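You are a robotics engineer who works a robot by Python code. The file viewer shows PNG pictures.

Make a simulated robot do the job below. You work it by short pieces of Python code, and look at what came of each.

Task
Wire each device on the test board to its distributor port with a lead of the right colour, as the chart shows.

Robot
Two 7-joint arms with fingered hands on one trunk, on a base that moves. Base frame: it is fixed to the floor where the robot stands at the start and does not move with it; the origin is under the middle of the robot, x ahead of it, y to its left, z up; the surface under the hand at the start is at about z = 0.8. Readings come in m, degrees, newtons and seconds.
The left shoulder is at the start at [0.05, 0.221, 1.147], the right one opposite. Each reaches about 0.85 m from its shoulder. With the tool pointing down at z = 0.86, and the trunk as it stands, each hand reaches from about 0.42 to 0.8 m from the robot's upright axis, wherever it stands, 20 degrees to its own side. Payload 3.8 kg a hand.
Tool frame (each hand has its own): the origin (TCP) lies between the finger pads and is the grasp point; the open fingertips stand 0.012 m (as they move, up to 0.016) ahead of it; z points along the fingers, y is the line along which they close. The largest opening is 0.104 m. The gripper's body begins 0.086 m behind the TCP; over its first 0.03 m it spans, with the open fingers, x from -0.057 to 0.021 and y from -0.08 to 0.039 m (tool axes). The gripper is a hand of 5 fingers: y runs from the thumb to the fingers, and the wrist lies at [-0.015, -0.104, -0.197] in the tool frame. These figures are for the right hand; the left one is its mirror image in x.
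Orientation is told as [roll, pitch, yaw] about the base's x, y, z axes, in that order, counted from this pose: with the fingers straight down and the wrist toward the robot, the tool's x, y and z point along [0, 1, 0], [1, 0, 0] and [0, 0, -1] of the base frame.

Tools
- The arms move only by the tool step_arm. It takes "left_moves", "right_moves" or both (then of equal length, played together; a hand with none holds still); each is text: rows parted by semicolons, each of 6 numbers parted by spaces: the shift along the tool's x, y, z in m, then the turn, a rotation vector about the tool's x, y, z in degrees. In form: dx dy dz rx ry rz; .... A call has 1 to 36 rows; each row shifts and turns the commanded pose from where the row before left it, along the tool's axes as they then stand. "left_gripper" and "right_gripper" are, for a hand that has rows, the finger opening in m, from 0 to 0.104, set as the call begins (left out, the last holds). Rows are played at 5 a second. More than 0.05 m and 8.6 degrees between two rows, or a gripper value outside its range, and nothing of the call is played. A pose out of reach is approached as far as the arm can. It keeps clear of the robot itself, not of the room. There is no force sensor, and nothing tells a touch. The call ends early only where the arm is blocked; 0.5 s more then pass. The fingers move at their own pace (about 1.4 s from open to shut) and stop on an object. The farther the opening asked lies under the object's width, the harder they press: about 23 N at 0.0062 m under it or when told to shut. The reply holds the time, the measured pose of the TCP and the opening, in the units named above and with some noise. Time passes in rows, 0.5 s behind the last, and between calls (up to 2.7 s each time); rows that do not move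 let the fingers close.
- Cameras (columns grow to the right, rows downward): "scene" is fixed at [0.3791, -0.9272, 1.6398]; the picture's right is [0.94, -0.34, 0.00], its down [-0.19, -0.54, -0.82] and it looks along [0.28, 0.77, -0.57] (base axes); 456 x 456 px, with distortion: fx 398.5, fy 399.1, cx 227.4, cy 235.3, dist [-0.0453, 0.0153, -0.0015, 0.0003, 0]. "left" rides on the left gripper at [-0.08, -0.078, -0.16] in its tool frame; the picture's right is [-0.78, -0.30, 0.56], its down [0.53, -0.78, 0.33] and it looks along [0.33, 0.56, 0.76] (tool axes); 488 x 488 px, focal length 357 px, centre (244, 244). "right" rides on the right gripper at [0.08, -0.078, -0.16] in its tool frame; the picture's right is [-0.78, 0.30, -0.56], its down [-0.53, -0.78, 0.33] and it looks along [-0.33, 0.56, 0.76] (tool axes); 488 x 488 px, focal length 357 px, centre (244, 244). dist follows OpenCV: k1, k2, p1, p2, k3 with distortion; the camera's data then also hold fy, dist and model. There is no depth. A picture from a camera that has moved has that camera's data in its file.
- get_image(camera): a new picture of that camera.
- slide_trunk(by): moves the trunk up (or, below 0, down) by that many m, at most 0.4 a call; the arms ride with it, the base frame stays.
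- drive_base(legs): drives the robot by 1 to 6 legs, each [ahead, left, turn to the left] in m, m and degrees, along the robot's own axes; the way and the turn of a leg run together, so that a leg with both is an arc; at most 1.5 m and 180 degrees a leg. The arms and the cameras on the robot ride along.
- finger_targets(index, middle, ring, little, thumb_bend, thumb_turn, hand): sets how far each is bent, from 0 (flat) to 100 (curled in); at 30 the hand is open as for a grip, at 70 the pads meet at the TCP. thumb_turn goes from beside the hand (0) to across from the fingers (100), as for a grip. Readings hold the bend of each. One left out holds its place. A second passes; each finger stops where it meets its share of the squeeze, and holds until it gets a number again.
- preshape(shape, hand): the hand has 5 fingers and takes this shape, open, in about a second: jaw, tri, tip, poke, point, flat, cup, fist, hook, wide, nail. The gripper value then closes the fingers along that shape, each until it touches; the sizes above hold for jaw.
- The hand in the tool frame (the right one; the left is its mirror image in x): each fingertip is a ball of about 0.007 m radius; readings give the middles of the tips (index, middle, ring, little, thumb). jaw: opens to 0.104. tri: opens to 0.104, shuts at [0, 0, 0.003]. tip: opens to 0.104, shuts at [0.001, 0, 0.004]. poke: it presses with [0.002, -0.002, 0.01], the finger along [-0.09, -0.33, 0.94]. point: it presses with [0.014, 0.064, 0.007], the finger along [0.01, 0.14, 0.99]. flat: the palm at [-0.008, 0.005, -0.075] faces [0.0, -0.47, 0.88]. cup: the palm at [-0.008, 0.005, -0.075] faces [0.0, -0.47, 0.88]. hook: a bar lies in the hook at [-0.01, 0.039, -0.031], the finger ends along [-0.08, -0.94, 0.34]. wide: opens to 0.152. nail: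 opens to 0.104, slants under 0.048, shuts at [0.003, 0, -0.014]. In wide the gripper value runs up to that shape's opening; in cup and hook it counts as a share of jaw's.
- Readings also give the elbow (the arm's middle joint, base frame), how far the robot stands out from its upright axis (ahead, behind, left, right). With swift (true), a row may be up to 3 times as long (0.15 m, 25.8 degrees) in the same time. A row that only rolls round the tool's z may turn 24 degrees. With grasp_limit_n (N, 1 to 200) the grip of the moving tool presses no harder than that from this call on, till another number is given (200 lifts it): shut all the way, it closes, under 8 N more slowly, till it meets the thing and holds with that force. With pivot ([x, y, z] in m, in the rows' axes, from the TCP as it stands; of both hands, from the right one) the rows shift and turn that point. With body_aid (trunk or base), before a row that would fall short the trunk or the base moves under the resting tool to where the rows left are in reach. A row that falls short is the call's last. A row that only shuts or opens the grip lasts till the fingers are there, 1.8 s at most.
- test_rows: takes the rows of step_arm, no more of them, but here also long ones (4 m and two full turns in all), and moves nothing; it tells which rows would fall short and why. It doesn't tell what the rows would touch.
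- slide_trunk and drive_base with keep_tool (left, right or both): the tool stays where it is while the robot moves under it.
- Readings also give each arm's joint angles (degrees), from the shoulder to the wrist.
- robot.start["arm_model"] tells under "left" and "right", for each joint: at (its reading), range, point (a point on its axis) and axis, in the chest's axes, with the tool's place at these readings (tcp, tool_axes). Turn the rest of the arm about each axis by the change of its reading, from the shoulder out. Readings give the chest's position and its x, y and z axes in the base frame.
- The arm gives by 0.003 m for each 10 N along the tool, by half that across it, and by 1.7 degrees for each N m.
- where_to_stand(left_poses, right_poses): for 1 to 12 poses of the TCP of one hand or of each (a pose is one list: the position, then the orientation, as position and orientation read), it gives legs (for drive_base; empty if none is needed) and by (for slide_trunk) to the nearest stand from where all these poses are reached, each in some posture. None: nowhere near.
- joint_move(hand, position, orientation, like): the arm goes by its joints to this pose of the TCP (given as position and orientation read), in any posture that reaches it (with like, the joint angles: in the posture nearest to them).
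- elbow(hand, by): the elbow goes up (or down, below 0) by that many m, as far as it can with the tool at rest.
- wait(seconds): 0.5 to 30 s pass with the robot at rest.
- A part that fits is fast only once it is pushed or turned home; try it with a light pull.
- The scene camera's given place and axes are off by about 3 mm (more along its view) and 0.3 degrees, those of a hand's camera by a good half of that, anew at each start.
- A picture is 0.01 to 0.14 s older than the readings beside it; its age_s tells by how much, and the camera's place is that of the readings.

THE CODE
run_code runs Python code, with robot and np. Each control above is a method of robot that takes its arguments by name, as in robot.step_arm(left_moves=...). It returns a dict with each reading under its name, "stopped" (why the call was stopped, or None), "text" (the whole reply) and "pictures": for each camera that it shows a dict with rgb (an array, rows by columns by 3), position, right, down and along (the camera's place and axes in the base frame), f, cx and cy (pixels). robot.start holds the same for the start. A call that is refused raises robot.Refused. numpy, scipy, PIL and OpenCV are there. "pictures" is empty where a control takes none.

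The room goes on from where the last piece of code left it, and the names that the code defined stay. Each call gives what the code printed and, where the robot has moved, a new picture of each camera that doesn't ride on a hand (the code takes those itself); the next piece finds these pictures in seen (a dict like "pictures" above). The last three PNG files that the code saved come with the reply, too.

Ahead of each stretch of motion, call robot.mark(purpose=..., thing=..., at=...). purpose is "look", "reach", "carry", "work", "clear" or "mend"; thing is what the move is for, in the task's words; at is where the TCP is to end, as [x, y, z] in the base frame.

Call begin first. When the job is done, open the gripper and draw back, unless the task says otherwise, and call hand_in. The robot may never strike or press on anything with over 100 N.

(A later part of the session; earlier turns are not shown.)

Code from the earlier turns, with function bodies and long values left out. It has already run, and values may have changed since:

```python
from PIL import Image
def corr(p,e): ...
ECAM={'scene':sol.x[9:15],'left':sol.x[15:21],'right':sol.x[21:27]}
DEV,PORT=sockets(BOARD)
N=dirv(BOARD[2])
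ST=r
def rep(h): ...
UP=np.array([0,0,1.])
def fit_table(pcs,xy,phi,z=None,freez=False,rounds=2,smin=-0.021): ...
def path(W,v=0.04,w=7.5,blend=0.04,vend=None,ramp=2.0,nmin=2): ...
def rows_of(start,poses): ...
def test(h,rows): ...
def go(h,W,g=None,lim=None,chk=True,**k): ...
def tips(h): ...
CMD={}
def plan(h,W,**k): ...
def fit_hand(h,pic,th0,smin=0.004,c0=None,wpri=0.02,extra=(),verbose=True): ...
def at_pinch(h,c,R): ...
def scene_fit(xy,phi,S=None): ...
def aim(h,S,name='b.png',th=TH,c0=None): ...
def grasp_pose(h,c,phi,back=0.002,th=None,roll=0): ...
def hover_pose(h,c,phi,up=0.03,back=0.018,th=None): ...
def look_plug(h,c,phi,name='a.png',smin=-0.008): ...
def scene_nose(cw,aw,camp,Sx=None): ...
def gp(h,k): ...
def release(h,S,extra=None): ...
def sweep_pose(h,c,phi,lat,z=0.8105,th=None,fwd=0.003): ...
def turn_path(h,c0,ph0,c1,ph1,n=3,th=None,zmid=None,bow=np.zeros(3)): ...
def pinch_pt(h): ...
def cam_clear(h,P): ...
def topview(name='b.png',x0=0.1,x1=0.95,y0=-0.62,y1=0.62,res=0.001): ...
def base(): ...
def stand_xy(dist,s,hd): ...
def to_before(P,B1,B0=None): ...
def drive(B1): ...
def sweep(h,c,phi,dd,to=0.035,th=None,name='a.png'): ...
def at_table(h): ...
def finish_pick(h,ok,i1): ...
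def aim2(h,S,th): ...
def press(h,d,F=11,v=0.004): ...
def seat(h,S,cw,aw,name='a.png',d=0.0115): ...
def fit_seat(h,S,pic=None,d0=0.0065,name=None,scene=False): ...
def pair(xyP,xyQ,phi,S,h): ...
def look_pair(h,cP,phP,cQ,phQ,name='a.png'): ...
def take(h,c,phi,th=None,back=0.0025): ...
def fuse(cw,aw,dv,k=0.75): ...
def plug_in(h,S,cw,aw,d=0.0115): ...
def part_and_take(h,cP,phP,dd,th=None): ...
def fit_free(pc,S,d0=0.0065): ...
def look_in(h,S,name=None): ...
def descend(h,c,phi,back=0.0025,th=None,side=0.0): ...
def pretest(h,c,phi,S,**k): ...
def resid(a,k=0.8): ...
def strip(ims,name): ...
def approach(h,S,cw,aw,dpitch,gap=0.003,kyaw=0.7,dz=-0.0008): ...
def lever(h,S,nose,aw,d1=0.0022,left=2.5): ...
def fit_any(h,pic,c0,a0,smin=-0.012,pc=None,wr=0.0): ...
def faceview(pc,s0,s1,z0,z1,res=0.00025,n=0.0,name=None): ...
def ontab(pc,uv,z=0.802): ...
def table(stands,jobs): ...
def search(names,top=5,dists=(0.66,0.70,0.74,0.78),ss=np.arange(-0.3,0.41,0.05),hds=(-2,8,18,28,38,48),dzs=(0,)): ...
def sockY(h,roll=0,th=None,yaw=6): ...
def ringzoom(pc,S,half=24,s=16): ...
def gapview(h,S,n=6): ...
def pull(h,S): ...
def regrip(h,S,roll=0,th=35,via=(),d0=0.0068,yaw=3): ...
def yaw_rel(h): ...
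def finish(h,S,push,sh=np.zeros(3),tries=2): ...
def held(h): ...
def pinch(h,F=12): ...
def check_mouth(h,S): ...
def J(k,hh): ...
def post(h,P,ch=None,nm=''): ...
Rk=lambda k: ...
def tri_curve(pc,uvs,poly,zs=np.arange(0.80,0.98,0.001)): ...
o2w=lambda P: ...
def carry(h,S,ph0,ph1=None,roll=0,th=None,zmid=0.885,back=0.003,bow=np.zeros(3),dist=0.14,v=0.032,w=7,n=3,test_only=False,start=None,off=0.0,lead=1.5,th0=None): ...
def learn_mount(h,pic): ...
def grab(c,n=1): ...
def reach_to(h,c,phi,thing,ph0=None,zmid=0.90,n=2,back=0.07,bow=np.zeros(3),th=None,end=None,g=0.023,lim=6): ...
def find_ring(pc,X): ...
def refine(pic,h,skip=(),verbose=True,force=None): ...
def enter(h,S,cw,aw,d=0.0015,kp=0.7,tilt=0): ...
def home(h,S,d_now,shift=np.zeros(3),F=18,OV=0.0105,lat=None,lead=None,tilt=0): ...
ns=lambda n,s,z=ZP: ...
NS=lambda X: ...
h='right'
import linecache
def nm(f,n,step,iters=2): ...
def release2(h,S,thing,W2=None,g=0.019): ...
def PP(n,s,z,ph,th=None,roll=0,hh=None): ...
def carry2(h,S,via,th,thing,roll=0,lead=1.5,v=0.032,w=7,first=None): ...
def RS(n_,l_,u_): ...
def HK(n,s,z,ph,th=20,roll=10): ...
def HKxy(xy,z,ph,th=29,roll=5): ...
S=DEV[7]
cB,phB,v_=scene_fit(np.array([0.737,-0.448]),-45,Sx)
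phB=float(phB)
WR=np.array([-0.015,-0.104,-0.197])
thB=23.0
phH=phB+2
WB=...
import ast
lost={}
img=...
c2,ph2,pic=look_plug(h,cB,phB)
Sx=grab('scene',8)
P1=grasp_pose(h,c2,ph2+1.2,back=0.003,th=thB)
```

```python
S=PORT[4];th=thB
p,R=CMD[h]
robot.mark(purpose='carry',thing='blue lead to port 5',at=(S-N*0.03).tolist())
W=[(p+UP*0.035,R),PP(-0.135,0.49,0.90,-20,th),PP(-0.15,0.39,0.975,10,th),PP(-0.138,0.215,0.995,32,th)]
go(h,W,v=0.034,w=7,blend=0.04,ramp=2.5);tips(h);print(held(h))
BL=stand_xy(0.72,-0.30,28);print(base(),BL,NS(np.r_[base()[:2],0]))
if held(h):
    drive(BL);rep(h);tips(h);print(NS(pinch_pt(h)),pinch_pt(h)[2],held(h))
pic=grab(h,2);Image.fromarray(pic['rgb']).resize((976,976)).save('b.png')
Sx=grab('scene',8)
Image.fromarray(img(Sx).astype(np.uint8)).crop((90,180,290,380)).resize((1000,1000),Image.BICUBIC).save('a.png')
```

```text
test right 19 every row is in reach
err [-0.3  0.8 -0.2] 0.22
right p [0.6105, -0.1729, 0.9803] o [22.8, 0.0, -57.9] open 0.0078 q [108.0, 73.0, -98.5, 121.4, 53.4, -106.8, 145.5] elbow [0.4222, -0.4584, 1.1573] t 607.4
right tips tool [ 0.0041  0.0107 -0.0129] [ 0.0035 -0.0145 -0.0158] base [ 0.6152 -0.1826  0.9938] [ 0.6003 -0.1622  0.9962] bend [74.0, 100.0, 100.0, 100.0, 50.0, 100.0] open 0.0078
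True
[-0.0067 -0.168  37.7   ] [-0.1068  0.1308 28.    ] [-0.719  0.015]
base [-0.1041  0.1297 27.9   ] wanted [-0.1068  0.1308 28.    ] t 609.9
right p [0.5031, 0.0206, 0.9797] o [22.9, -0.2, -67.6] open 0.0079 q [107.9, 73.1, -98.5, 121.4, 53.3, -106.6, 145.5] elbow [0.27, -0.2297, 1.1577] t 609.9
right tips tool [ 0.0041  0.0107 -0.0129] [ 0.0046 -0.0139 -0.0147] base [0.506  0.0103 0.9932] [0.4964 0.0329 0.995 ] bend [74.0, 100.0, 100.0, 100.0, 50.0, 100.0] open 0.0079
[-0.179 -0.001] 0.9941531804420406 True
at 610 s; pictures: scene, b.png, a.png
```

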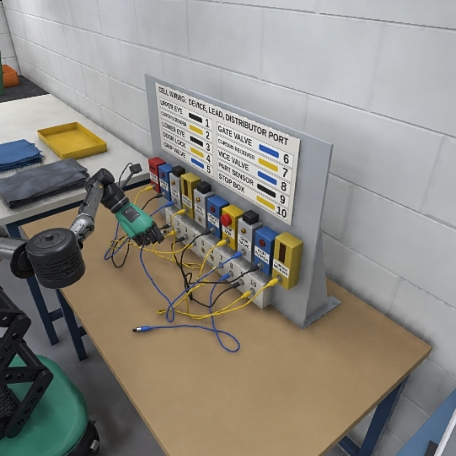

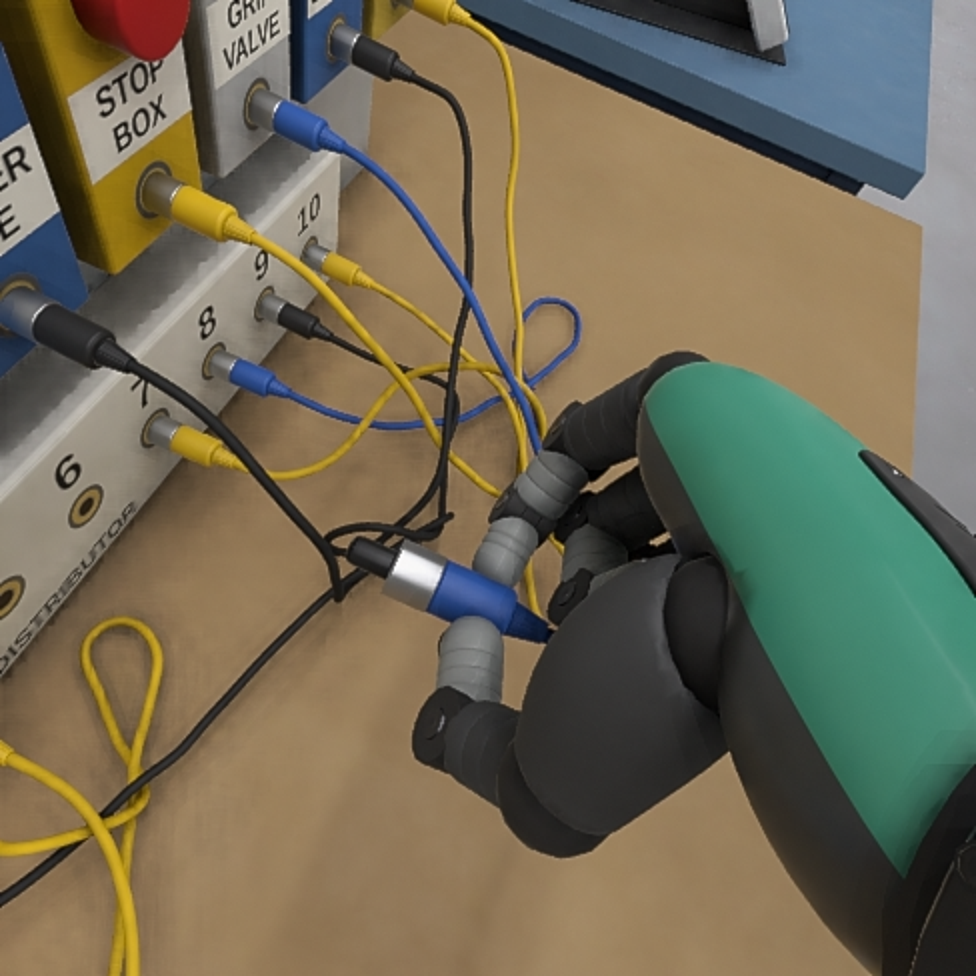

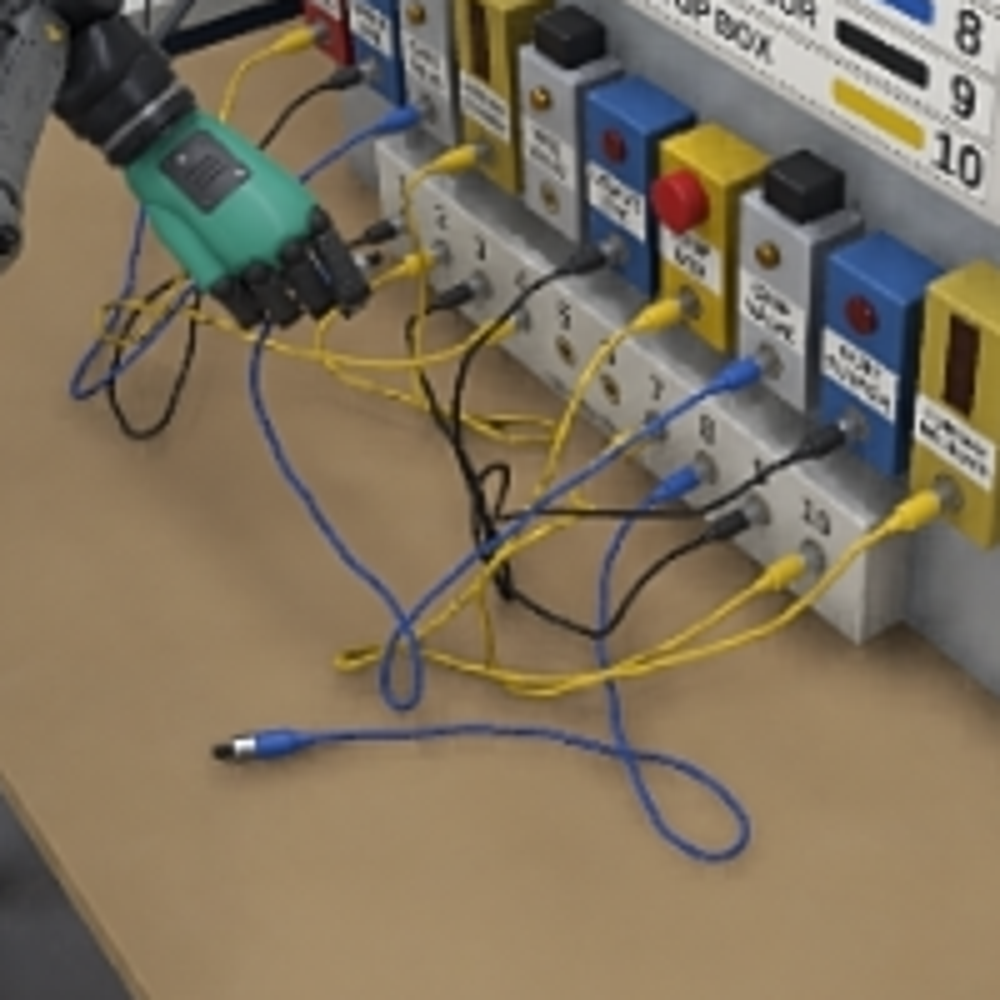

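```python
th=30.0
c_,a_,x_=fit_hand(h,pic,th,c0=[3,1,-1,-8,0])
Ri=sockY(h,5,th,1.5);pre=S-N*0.047-UP*0.003
W=[PP(-0.15,-0.022,0.92,20,27,roll=2),at_pinch(h,pre-N*0.035+UP*0.012,Ri),at_pinch(h,pre-N*0.012+UP*0.001,Ri),at_pinch(h,pre,Ri)]
print([cam_clear(h,w) for w in W],np.round([W[-1][0]+W[-1][1]@f for f in np.array(ST['right_fingertips'])[[0,4]]],4))
robot.mark(purpose='carry',thing='blue lead to port 5',at=(S-N*0.03).tolist())
go(h,W,v=0.028,w=7,blend=0.025,ramp=2.5);tips(h)
cw,aw,pic=aim(h,S,th=th,c0=list(x_),name='c.png');dv=scene_nose(cw,aw,pic['position'])
Image.fromarray(pic['rgb']).resize((976,976)).save('b.png')
```

```text
in hand: along,lat,up,pitch,yaw [ 3.43  1.38 -1.35 -7.95  2.45] cost 11.8 nose tool [0.0375 0.0019 0.0015]
[array([-0.1342, -0.0882,  1.0943]), array([-0.0723, -0.081 ,  1.0371]), array([-0.0493, -0.081 ,  1.0261]), array([-0.0373, -0.081 ,  1.0251])] [[0.6233 0.0712 0.8451]
 [0.6158 0.0943 0.849 ]]
test right 11 every row is in reach
err [1.8 0.1 1.5] 0.35
right p [0.6245, 0.0834, 0.8344] o [30.2, 5.2, -72.9] open 0.0066 q [91.1, 50.1, -103.1, 84.8, 45.1, -82.3, 158.0] elbow [0.3255, -0.1291, 1.1132] t 613.2
right tips tool [ 0.0041  0.0107 -0.0129] [ 0.0021 -0.0135 -0.0154] base [0.6252 0.0712 0.8466] [0.6153 0.0933 0.8499] bend [74.0, 100.0, 100.0, 100.0, 50.0, 100.0] open 0.0066
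sockets [4, 14, 15] cam fix [ 0.1  0.5  0.1 -0.2 -0.5  0.1] res [[-0.1, 0.1], [0.0, -0.0], [0.1, -0.1]]
in hand: along,lat,up,pitch,yaw [ 3.26  0.35 -1.89 -2.99 -3.42] cost 8.77 nose tool [ 0.0352 -0.0025  0.0044]
target seen True nose rel (n,left,up) [-8.9  1.6 -1.9] axis left,up [1.9 3.5] hand-cmd [0.8 0.8 1.1]
scene: blob off px [-0.05 -0.37] -> along ray mm -1.27 J 0.27
at 613 s; pictures: scene, c.png, b.png
```

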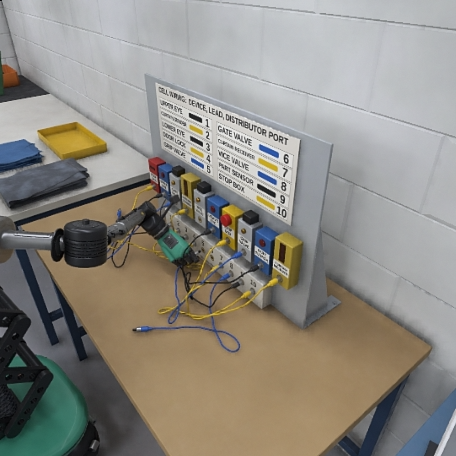

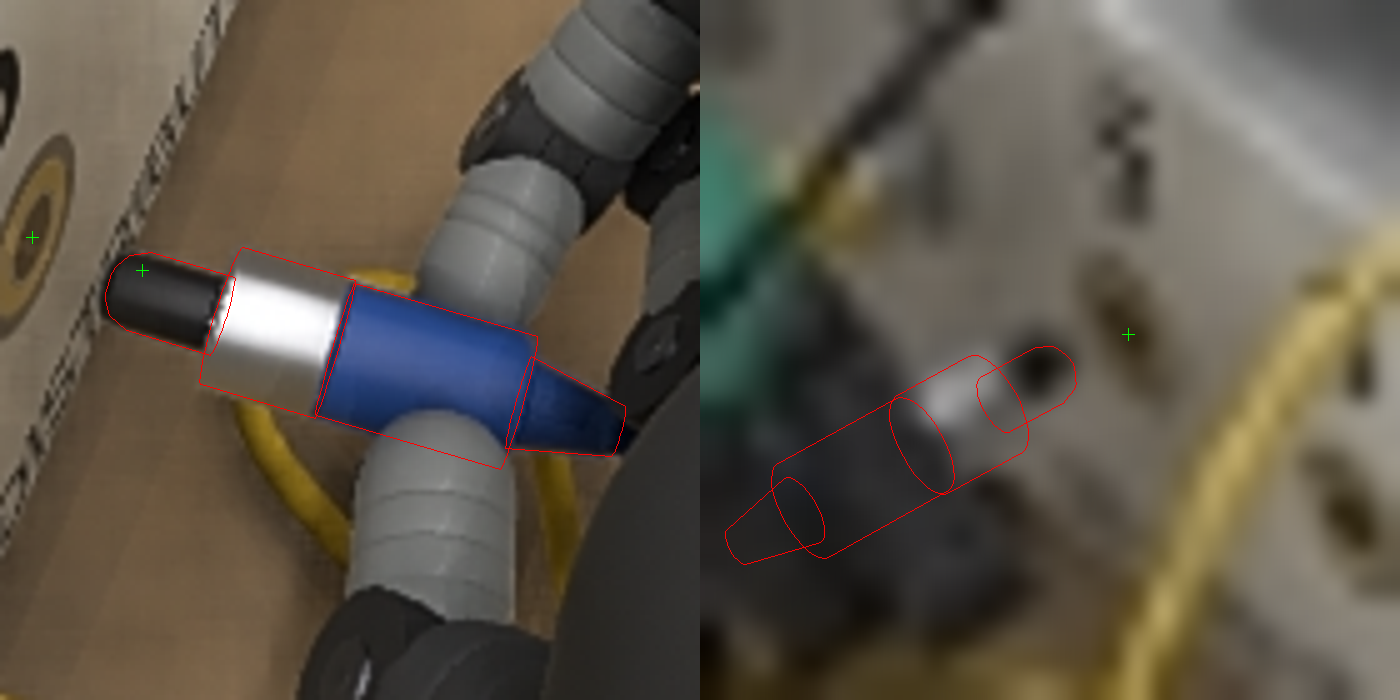

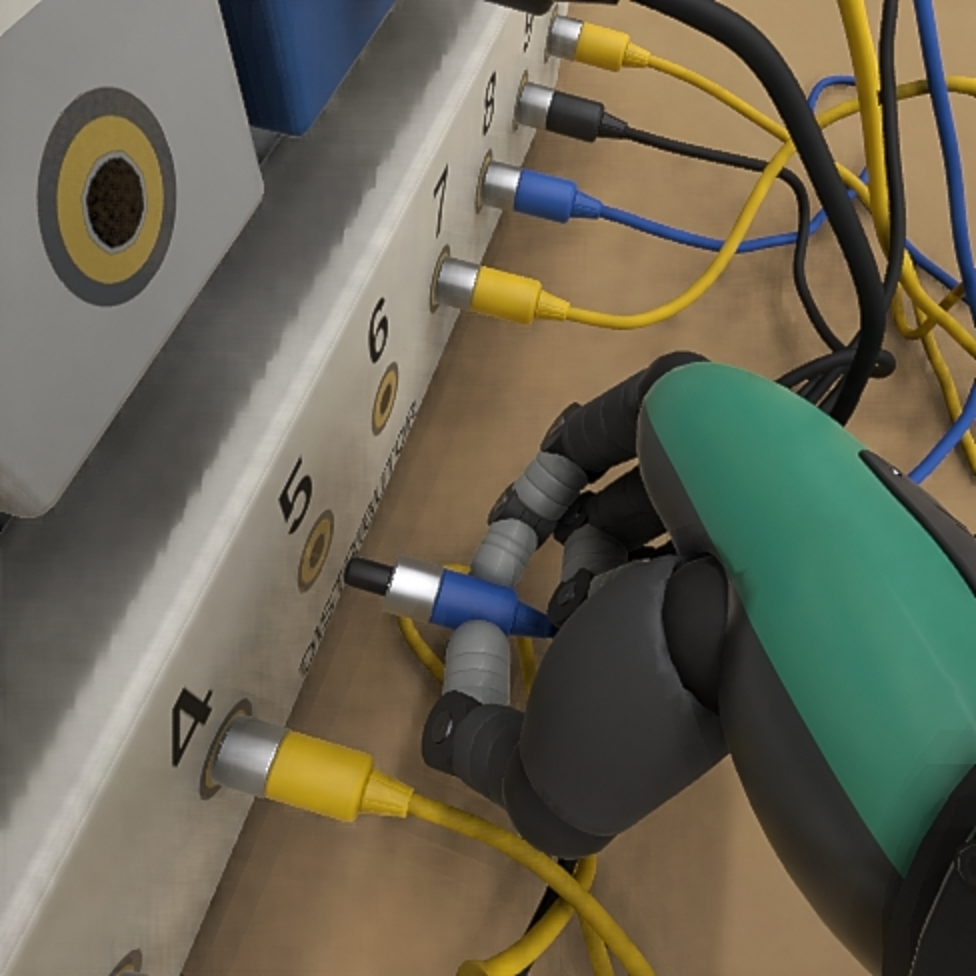

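```python
cw2,aw2=fuse(cw,aw,dv)
a2,dd=enter(h,S,cw2,aw2,d=0.002,kp=0.3,tilt=1);print(dd)
```

```text
pitch share 0.3 lead 3.3 axis after [0.4 4.2] camera at seat [-0.0122 -0.0799  1.0263] at mouth [-0.0232 -0.0799  1.0263]
lag 0.3 tipmid [-36.    0.4  -1.1] open 0.0066 depth 1.2 yaw,pitch [1.  4.4] lat 0.1 cost 8.0 tipmid-centre [-3.4  0.9  1.4] nsock 2
cmd pinch [-35.9  -0.7  -1.7]
0.0012382917823580827
at 614 s; pictures: scene, a.png
```

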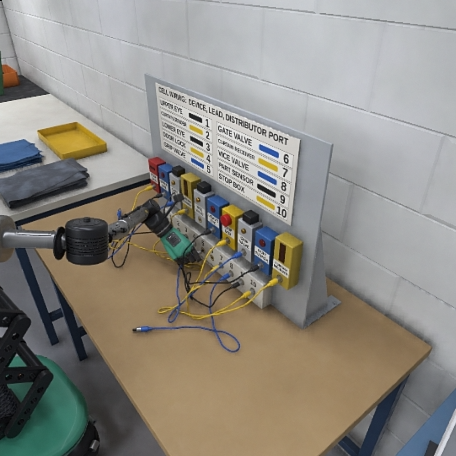

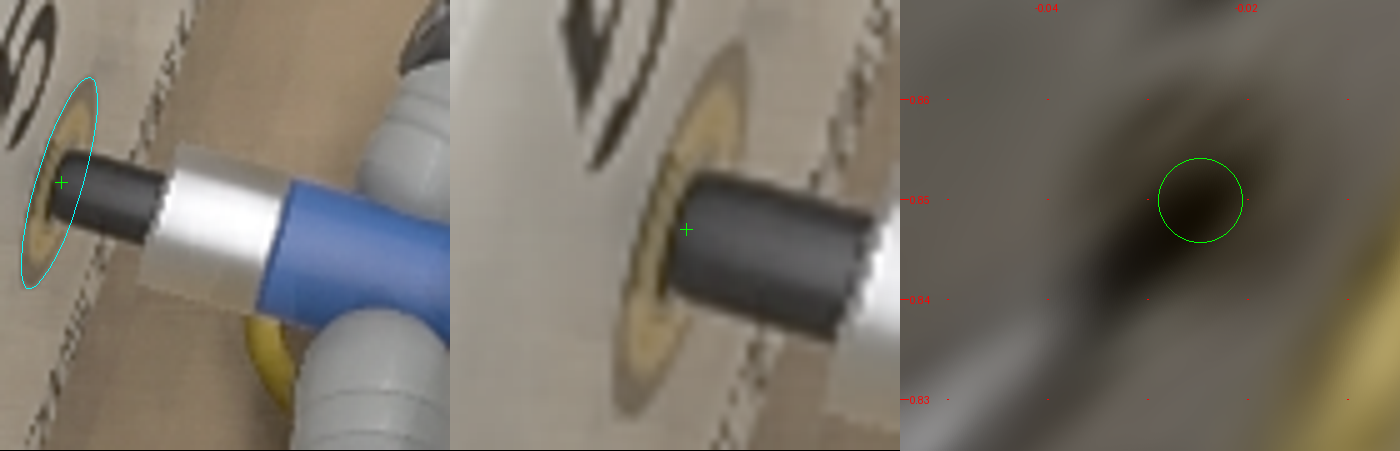

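```python
ok=home(h,S,0.0015,UP*0.0024,OV=0.0106,tilt=1.2)
```

```text
thumb lead 3.3 -> 3.3 lateral step 2.4 up 2.4
camera at seat [-0.0111 -0.0806  1.0282]
lag 5.7 tipmid [-21.8   0.3   0.6] open 0.006 depth 12.0 yaw,pitch [1.5 1.1] lat -0.4 cost 7.2 tipmid-centre [0.3 1.2 1.1] nsock 2
   cmd pinch [-15.6   1.7   0.7] index ahead 4.9
lag -1.9 tipmid [-24.7   1.9   2.3] open 0.0065 depth 11.6 yaw,pitch [-1.3  0.2] lat 0.1 cost 5.7 tipmid-centre [-2.4  1.3  2.4] nsock 2
HOME camera [-0.0174 -0.0814  1.0313]
at 618 s; pictures: scene, a.png
```

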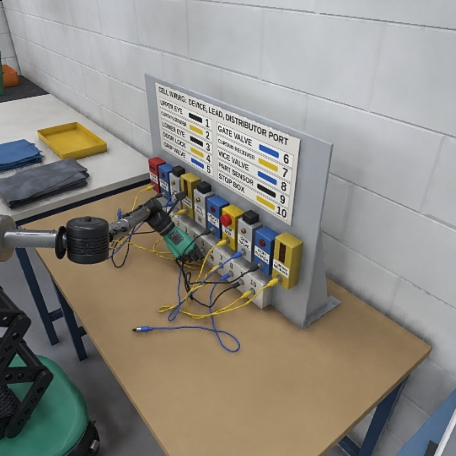

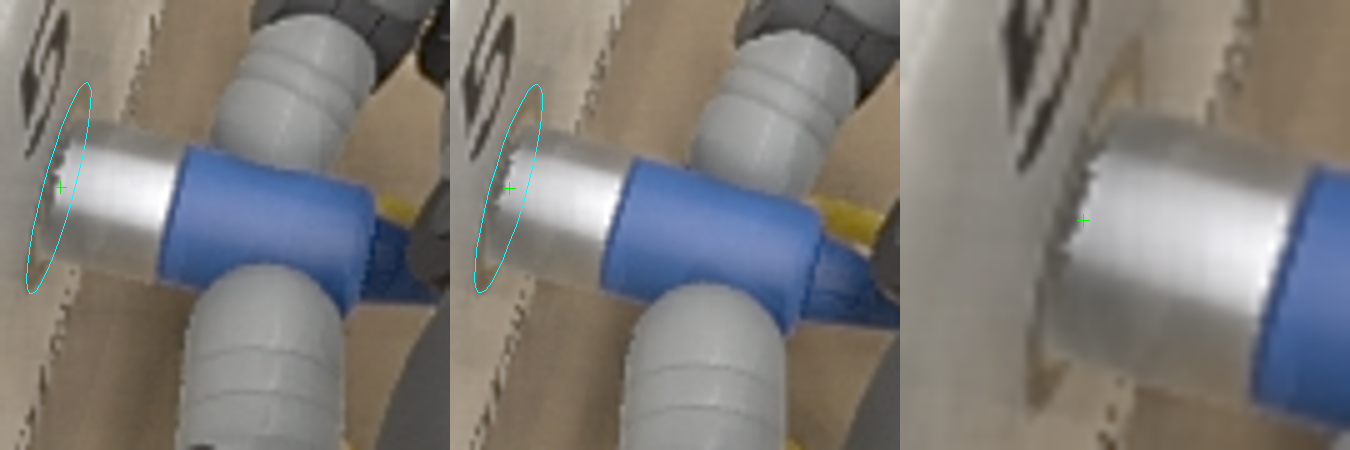

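```python
Sx=topview('b.png',0.15,0.75,-0.2,0.68,0.0008)
pl=grab('left',2);Image.fromarray(pl['rgb']).resize((976,976)).save('a.png')
pic=grab(h,2);Image.fromarray(pic['rgb']).resize((976,976)).save('c.png')
print(ST['left_position'],ST['left_orientation'],NS(np.array(ST['left_position'])))
```

```text
[-0.0201, 0.7415, 1.0791] [-29.6, 0.1, 112.9] [-0.445 -0.852]
at 618 s; pictures: b.png, a.png, c.png
```

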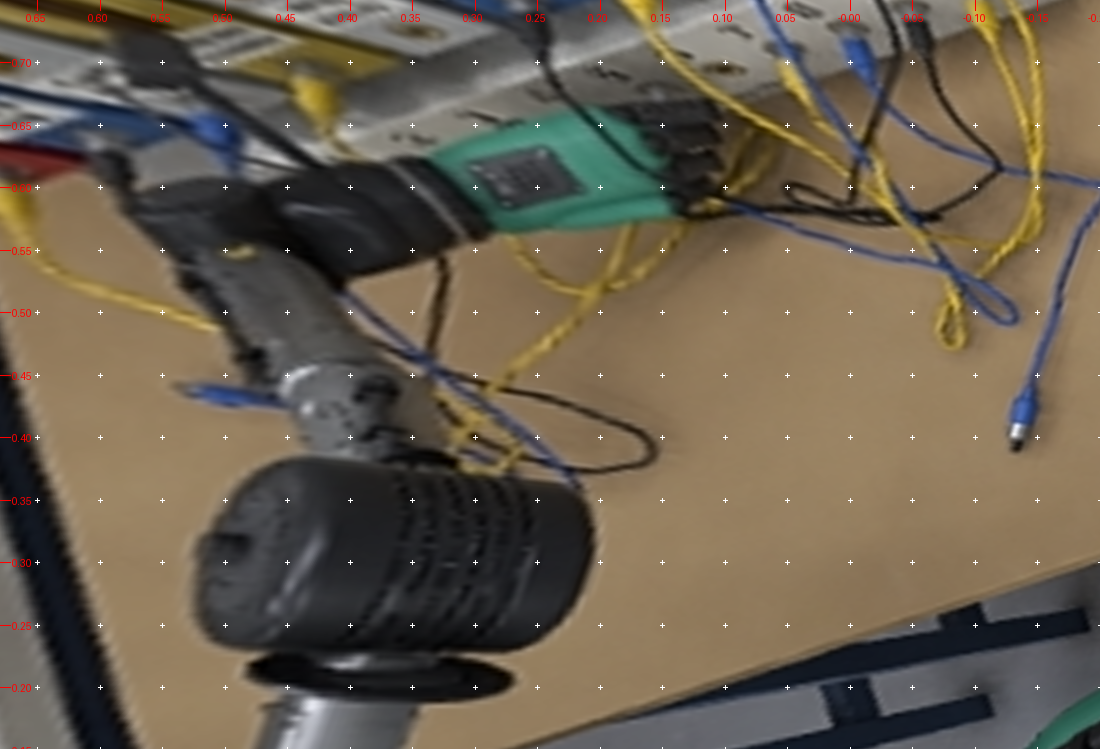

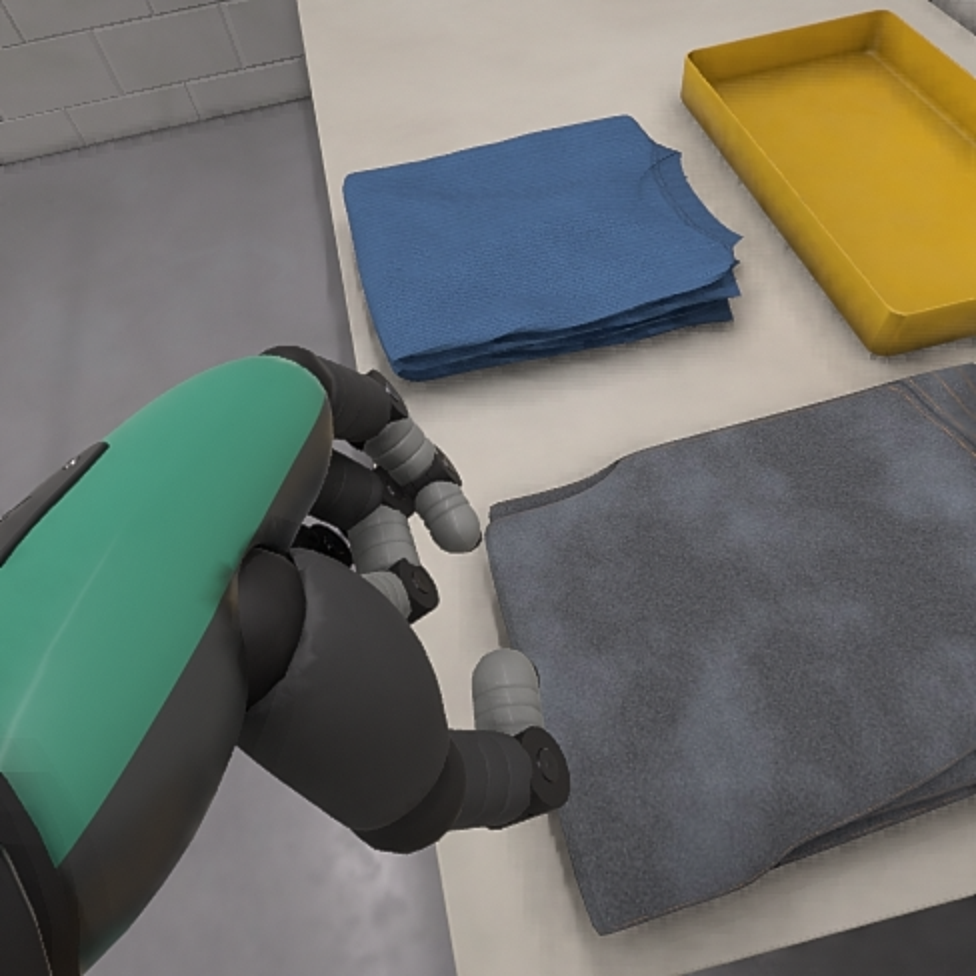

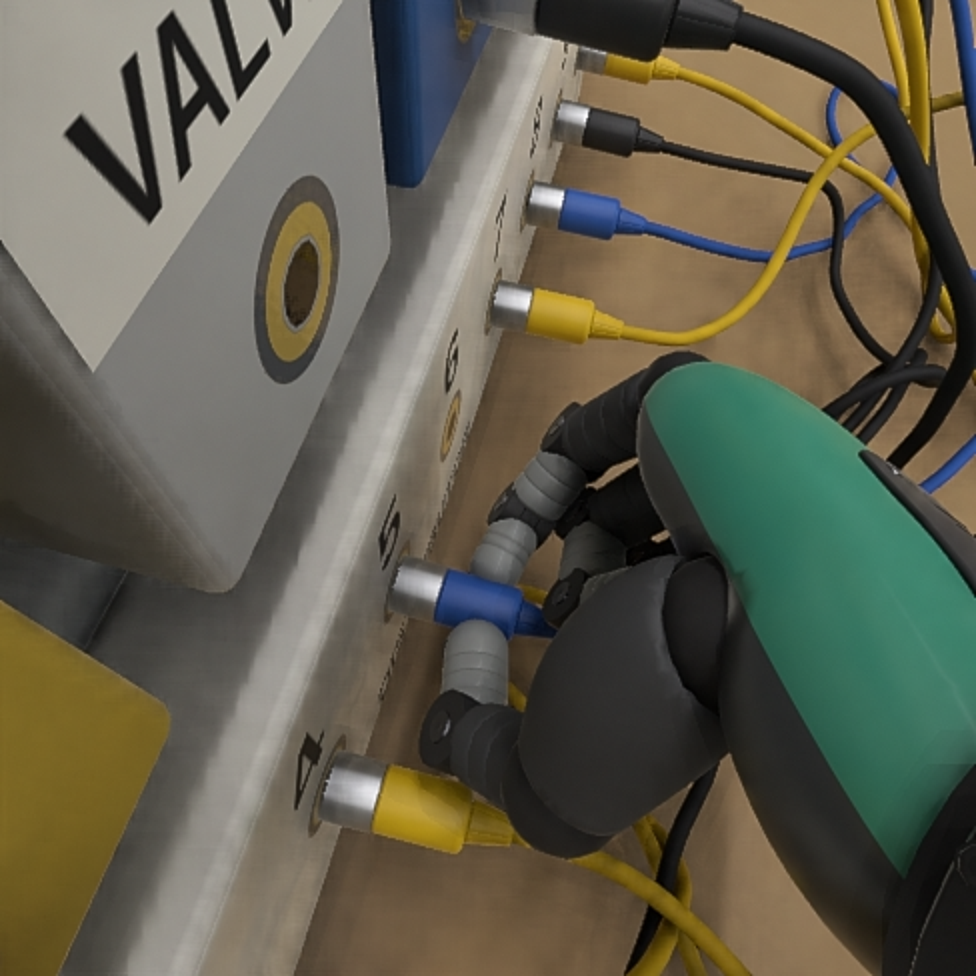

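```python
cB,phB,v_=scene_fit(np.array([0.436,0.505]),80,Sx);phB=float(phB);print(cB,phB,v_,NS(cB))
W1=[PP(-0.125,-0.03,0.925,20,30,roll=3),PP(-0.19,-0.13,0.965,30,29),PP(-0.20,-0.30,0.965,50,29),PP(-0.165,-0.41,0.925,66,29)]
W2=[hover_pose(h,cB,phB,th=29)]
p,R=CMD[h];st_=(p-N*0.03+UP*0.034,R)
rows_=rows_of(CMD[h],path([CMD[h],st_]+W1+W2,v=0.045,w=8,blend=0.04));assert test(h,rows_)
release2(h,S,'')
robot.mark(purpose='reach',thing='free plug of the blue lead',at=grasp_pose(h,cB,phB)[0].tolist())
go(h,W1,g=0.023,lim=6,v=0.045,w=8,blend=0.04)
pic=grab(h,2);Image.fromarray(pic['rgb']).resize((976,976)).save('a.png')
Sx=grab('scene',8)
Image.fromarray(img(Sx).astype(np.uint8)).crop((80,160,280,360)).resize((1000,1000),Image.BICUBIC).save('b.png')
```

```text
[0.4327 0.4964 0.8073] 81.59376144754616 3.474185596622351 [-0.093 -0.477]
test right 19 every row is in reach
test right 15 every row is in reach
err [-0.   0.5 -0.4] 0.3
right p [0.3878, 0.4143, 0.9105] o [29.2, 0.1, -23.8] open 0.023 q [98.3, 16.6, -100.9, 98.0, 43.6, -89.6, 147.7] elbow [0.3263, 0.0427, 1.1373] t 624.0
at 624 s; pictures: scene, a.png, b.png
```

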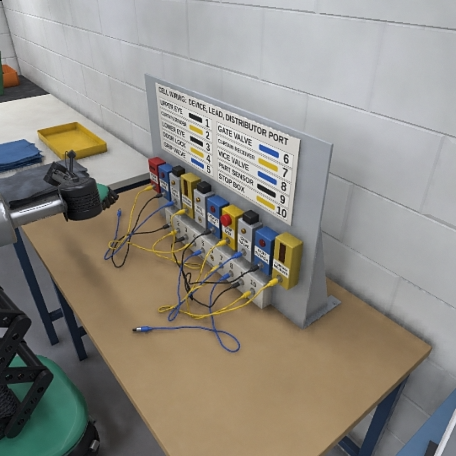

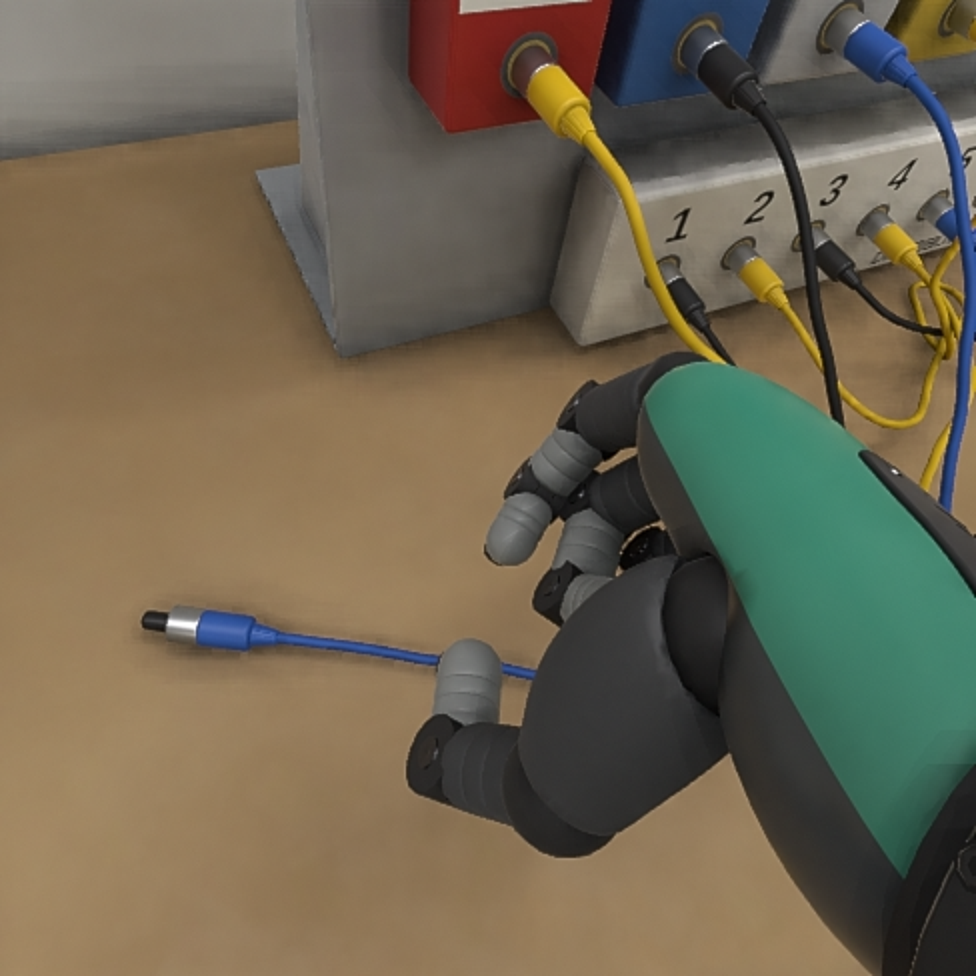

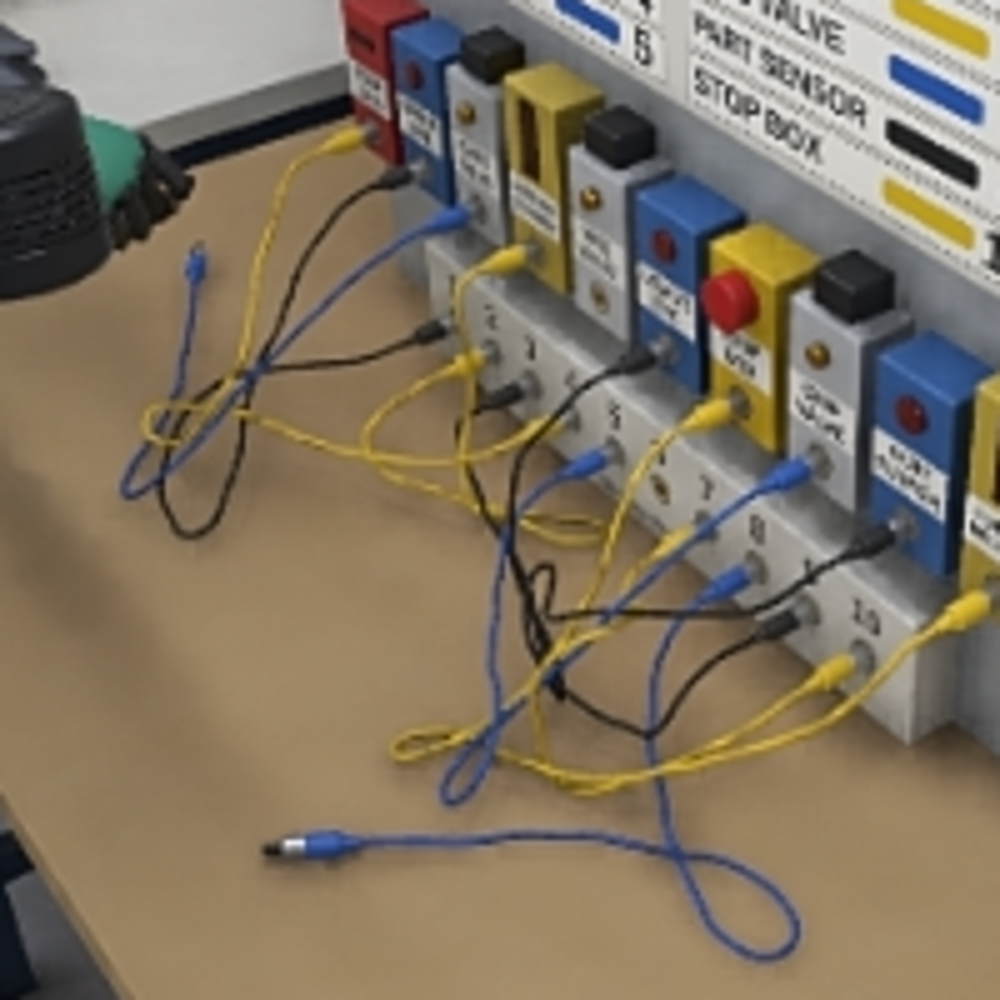

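```python
c1_,ph1_,v_=fit_table([corr(pic,ECAM[h])],cB[:2],phB);print(c1_,ph1_,v_)
th=29.5
go(h,[hover_pose(h,c1_,ph1_,th=th)],v=0.035,w=8,blend=0.02,ramp=2)
c2,ph2,pic=look_plug(h,c1_,ph1_)
```

```text
[0.4327 0.4992 0.8073] 77.81872899338326 5.593492347191946
test right 6 every row is in reach
err [-0.5 -0.3 -0.1] 0.24
right p [0.4297, 0.4837, 0.8228] o [29.5, 0.1, -12.4] open 0.023 q [90.4, 6.8, -106.1, 73.1, 38.2, -66.3, 136.7] elbow [0.3041, 0.0848, 1.0951] t 625.6
plug [0.4328 0.4993 0.8073] 77.6 cost 4.2 moved [0.1 0.  0. ] -0.2 cmd-hand [ 0.5  0.3 -0.6]
at 626 s; pictures: scene, a.png
```

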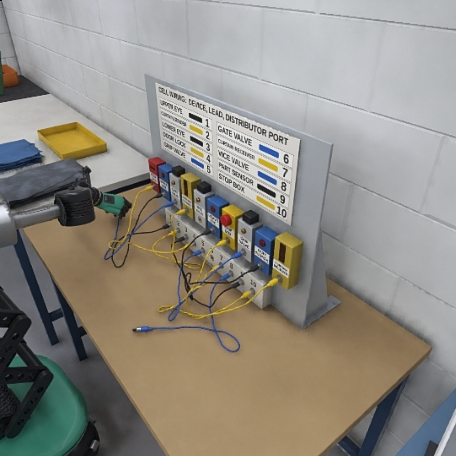

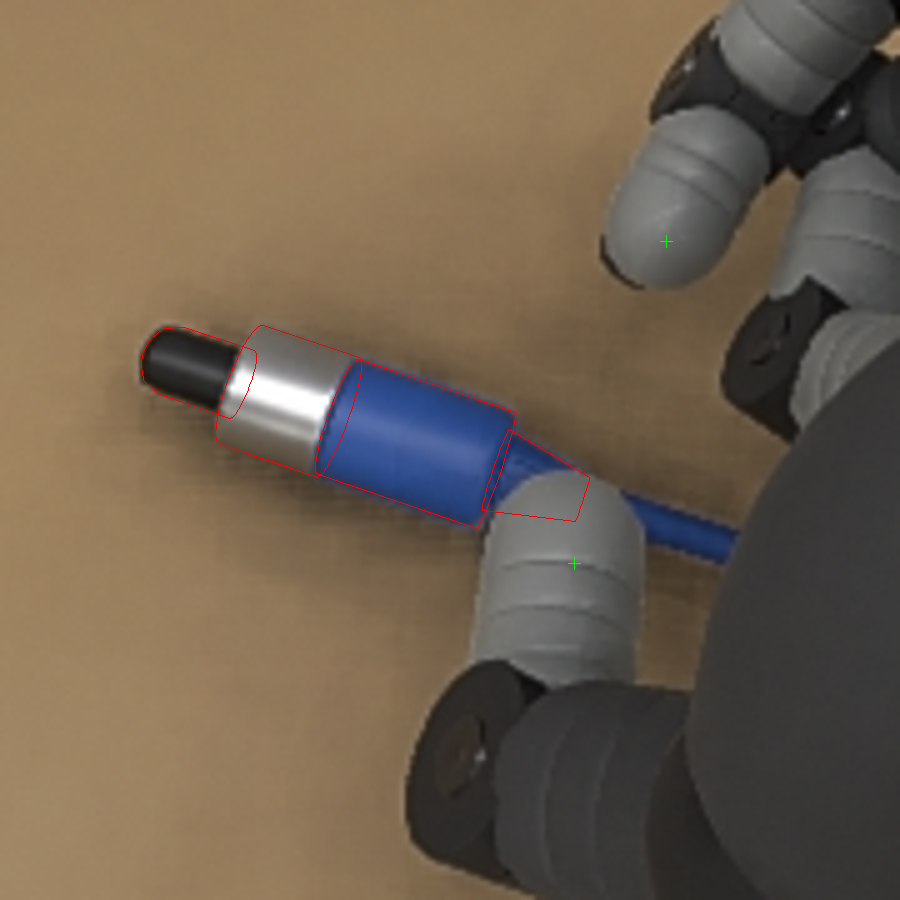

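```python
th=30.0
ok=finish_pick(h,*descend(h,c2,ph2,back=0.003,th=th))
```

```text
right tips tool [ 0.0028  0.0184 -0.014 ] [ 0.0018 -0.0184 -0.0154] base [0.45   0.4933 0.8073] [0.4138 0.4998 0.8081] bend [71.0, 93.0, 95.0, 96.0, 50.0, 100.0] open 0.023
pinch height 0.8084
right tips tool [ 0.0031  0.01   -0.0134] [ 0.0021 -0.0141 -0.0161] base [0.4417 0.4956 0.8066] [0.4177 0.4987 0.8085] bend [74.0, 95.0, 97.0, 98.0, 50.0, 100.0] open 0.0102
picked True
at 628 s; pictures: scene, a.png
```

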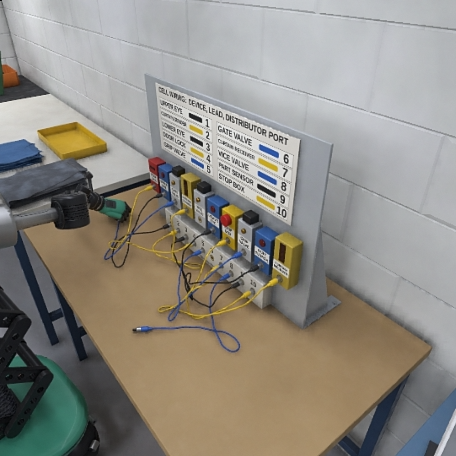

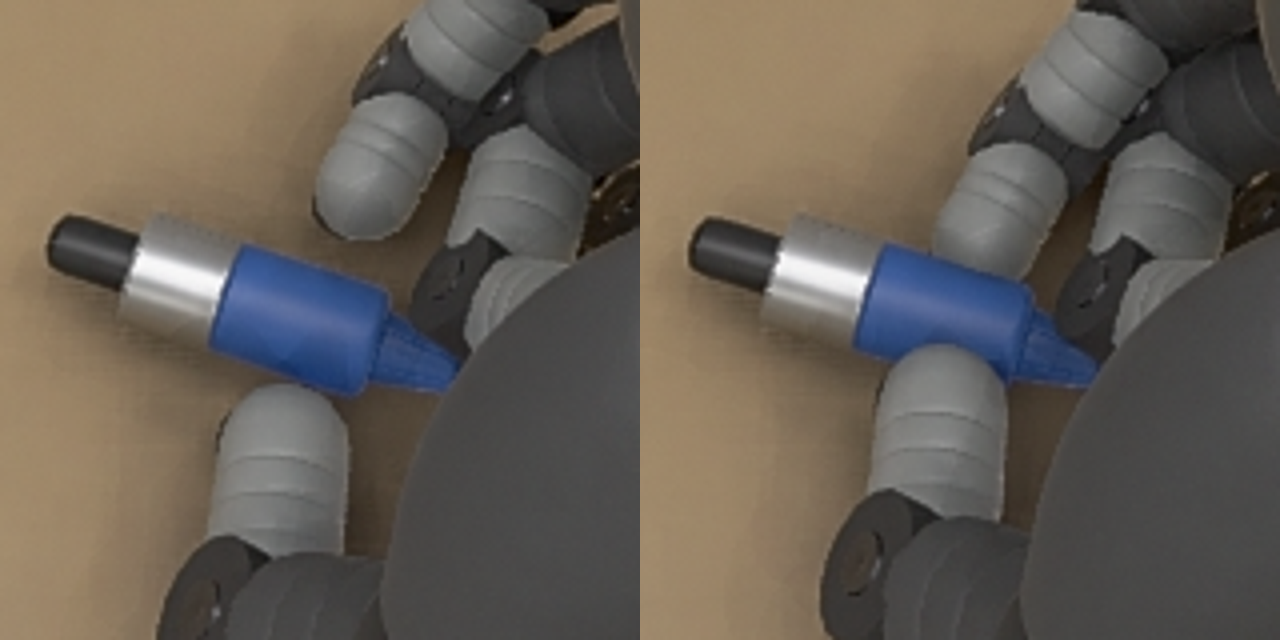

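```python
S=PORT[5]
p,R=CMD[h]
W=[(p+UP*0.03,R),PP(-0.17,-0.44,0.875,68,30),PP(-0.255,-0.35,0.90,54,30),PP(-0.27,-0.22,0.905,38,30),PP(-0.215,-0.09,0.90,25,31,roll=2),PP(-0.125,-0.022,0.888,18,32,roll=4)]
robot.mark(purpose='carry',thing='blue lead to port 6',at=(S-N*0.03).tolist())
go(h,W,v=0.034,w=7,blend=0.04,ramp=2.5);tips(h);print(held(h))
pic=grab(h,2);Image.fromarray(pic['rgb']).resize((976,976)).save('a.png')
c_,a_,x_=fit_hand(h,pic,33,c0=[3,1,-1,-6,0])
Sx=grab('scene',8)
Image.fromarray(img(Sx).astype(np.uint8)).crop((80,160,280,360)).resize((1000,1000),Image.BICUBIC).save('b.png')
```

```text
test right 23 every row is in reach
err [-1.5 -0.4  1.1] 0.48
right p [0.5489, 0.0559, 0.8752] o [32.4, 4.2, -71.8] open 0.0076 q [23.9, 12.5, -1.6, 110.0, -26.3, -101.5, 101.3] elbow [0.1665, -0.0482, 0.8753] t 633.9
right tips tool [ 0.0039  0.0096 -0.0146] [ 0.0022 -0.0133 -0.0153] base [0.5479 0.0444 0.8889] [0.5391 0.0655 0.8902] bend [75.0, 100.0, 100.0, 100.0, 50.0, 100.0] open 0.0076
True
in hand: along,lat,up,pitch,yaw [ 2.87  1.43 -0.94 -1.83 -4.61] cost 18.2 nose tool [ 0.0339 -0.0024  0.0052]
at 634 s; pictures: scene, a.png, b.png
```

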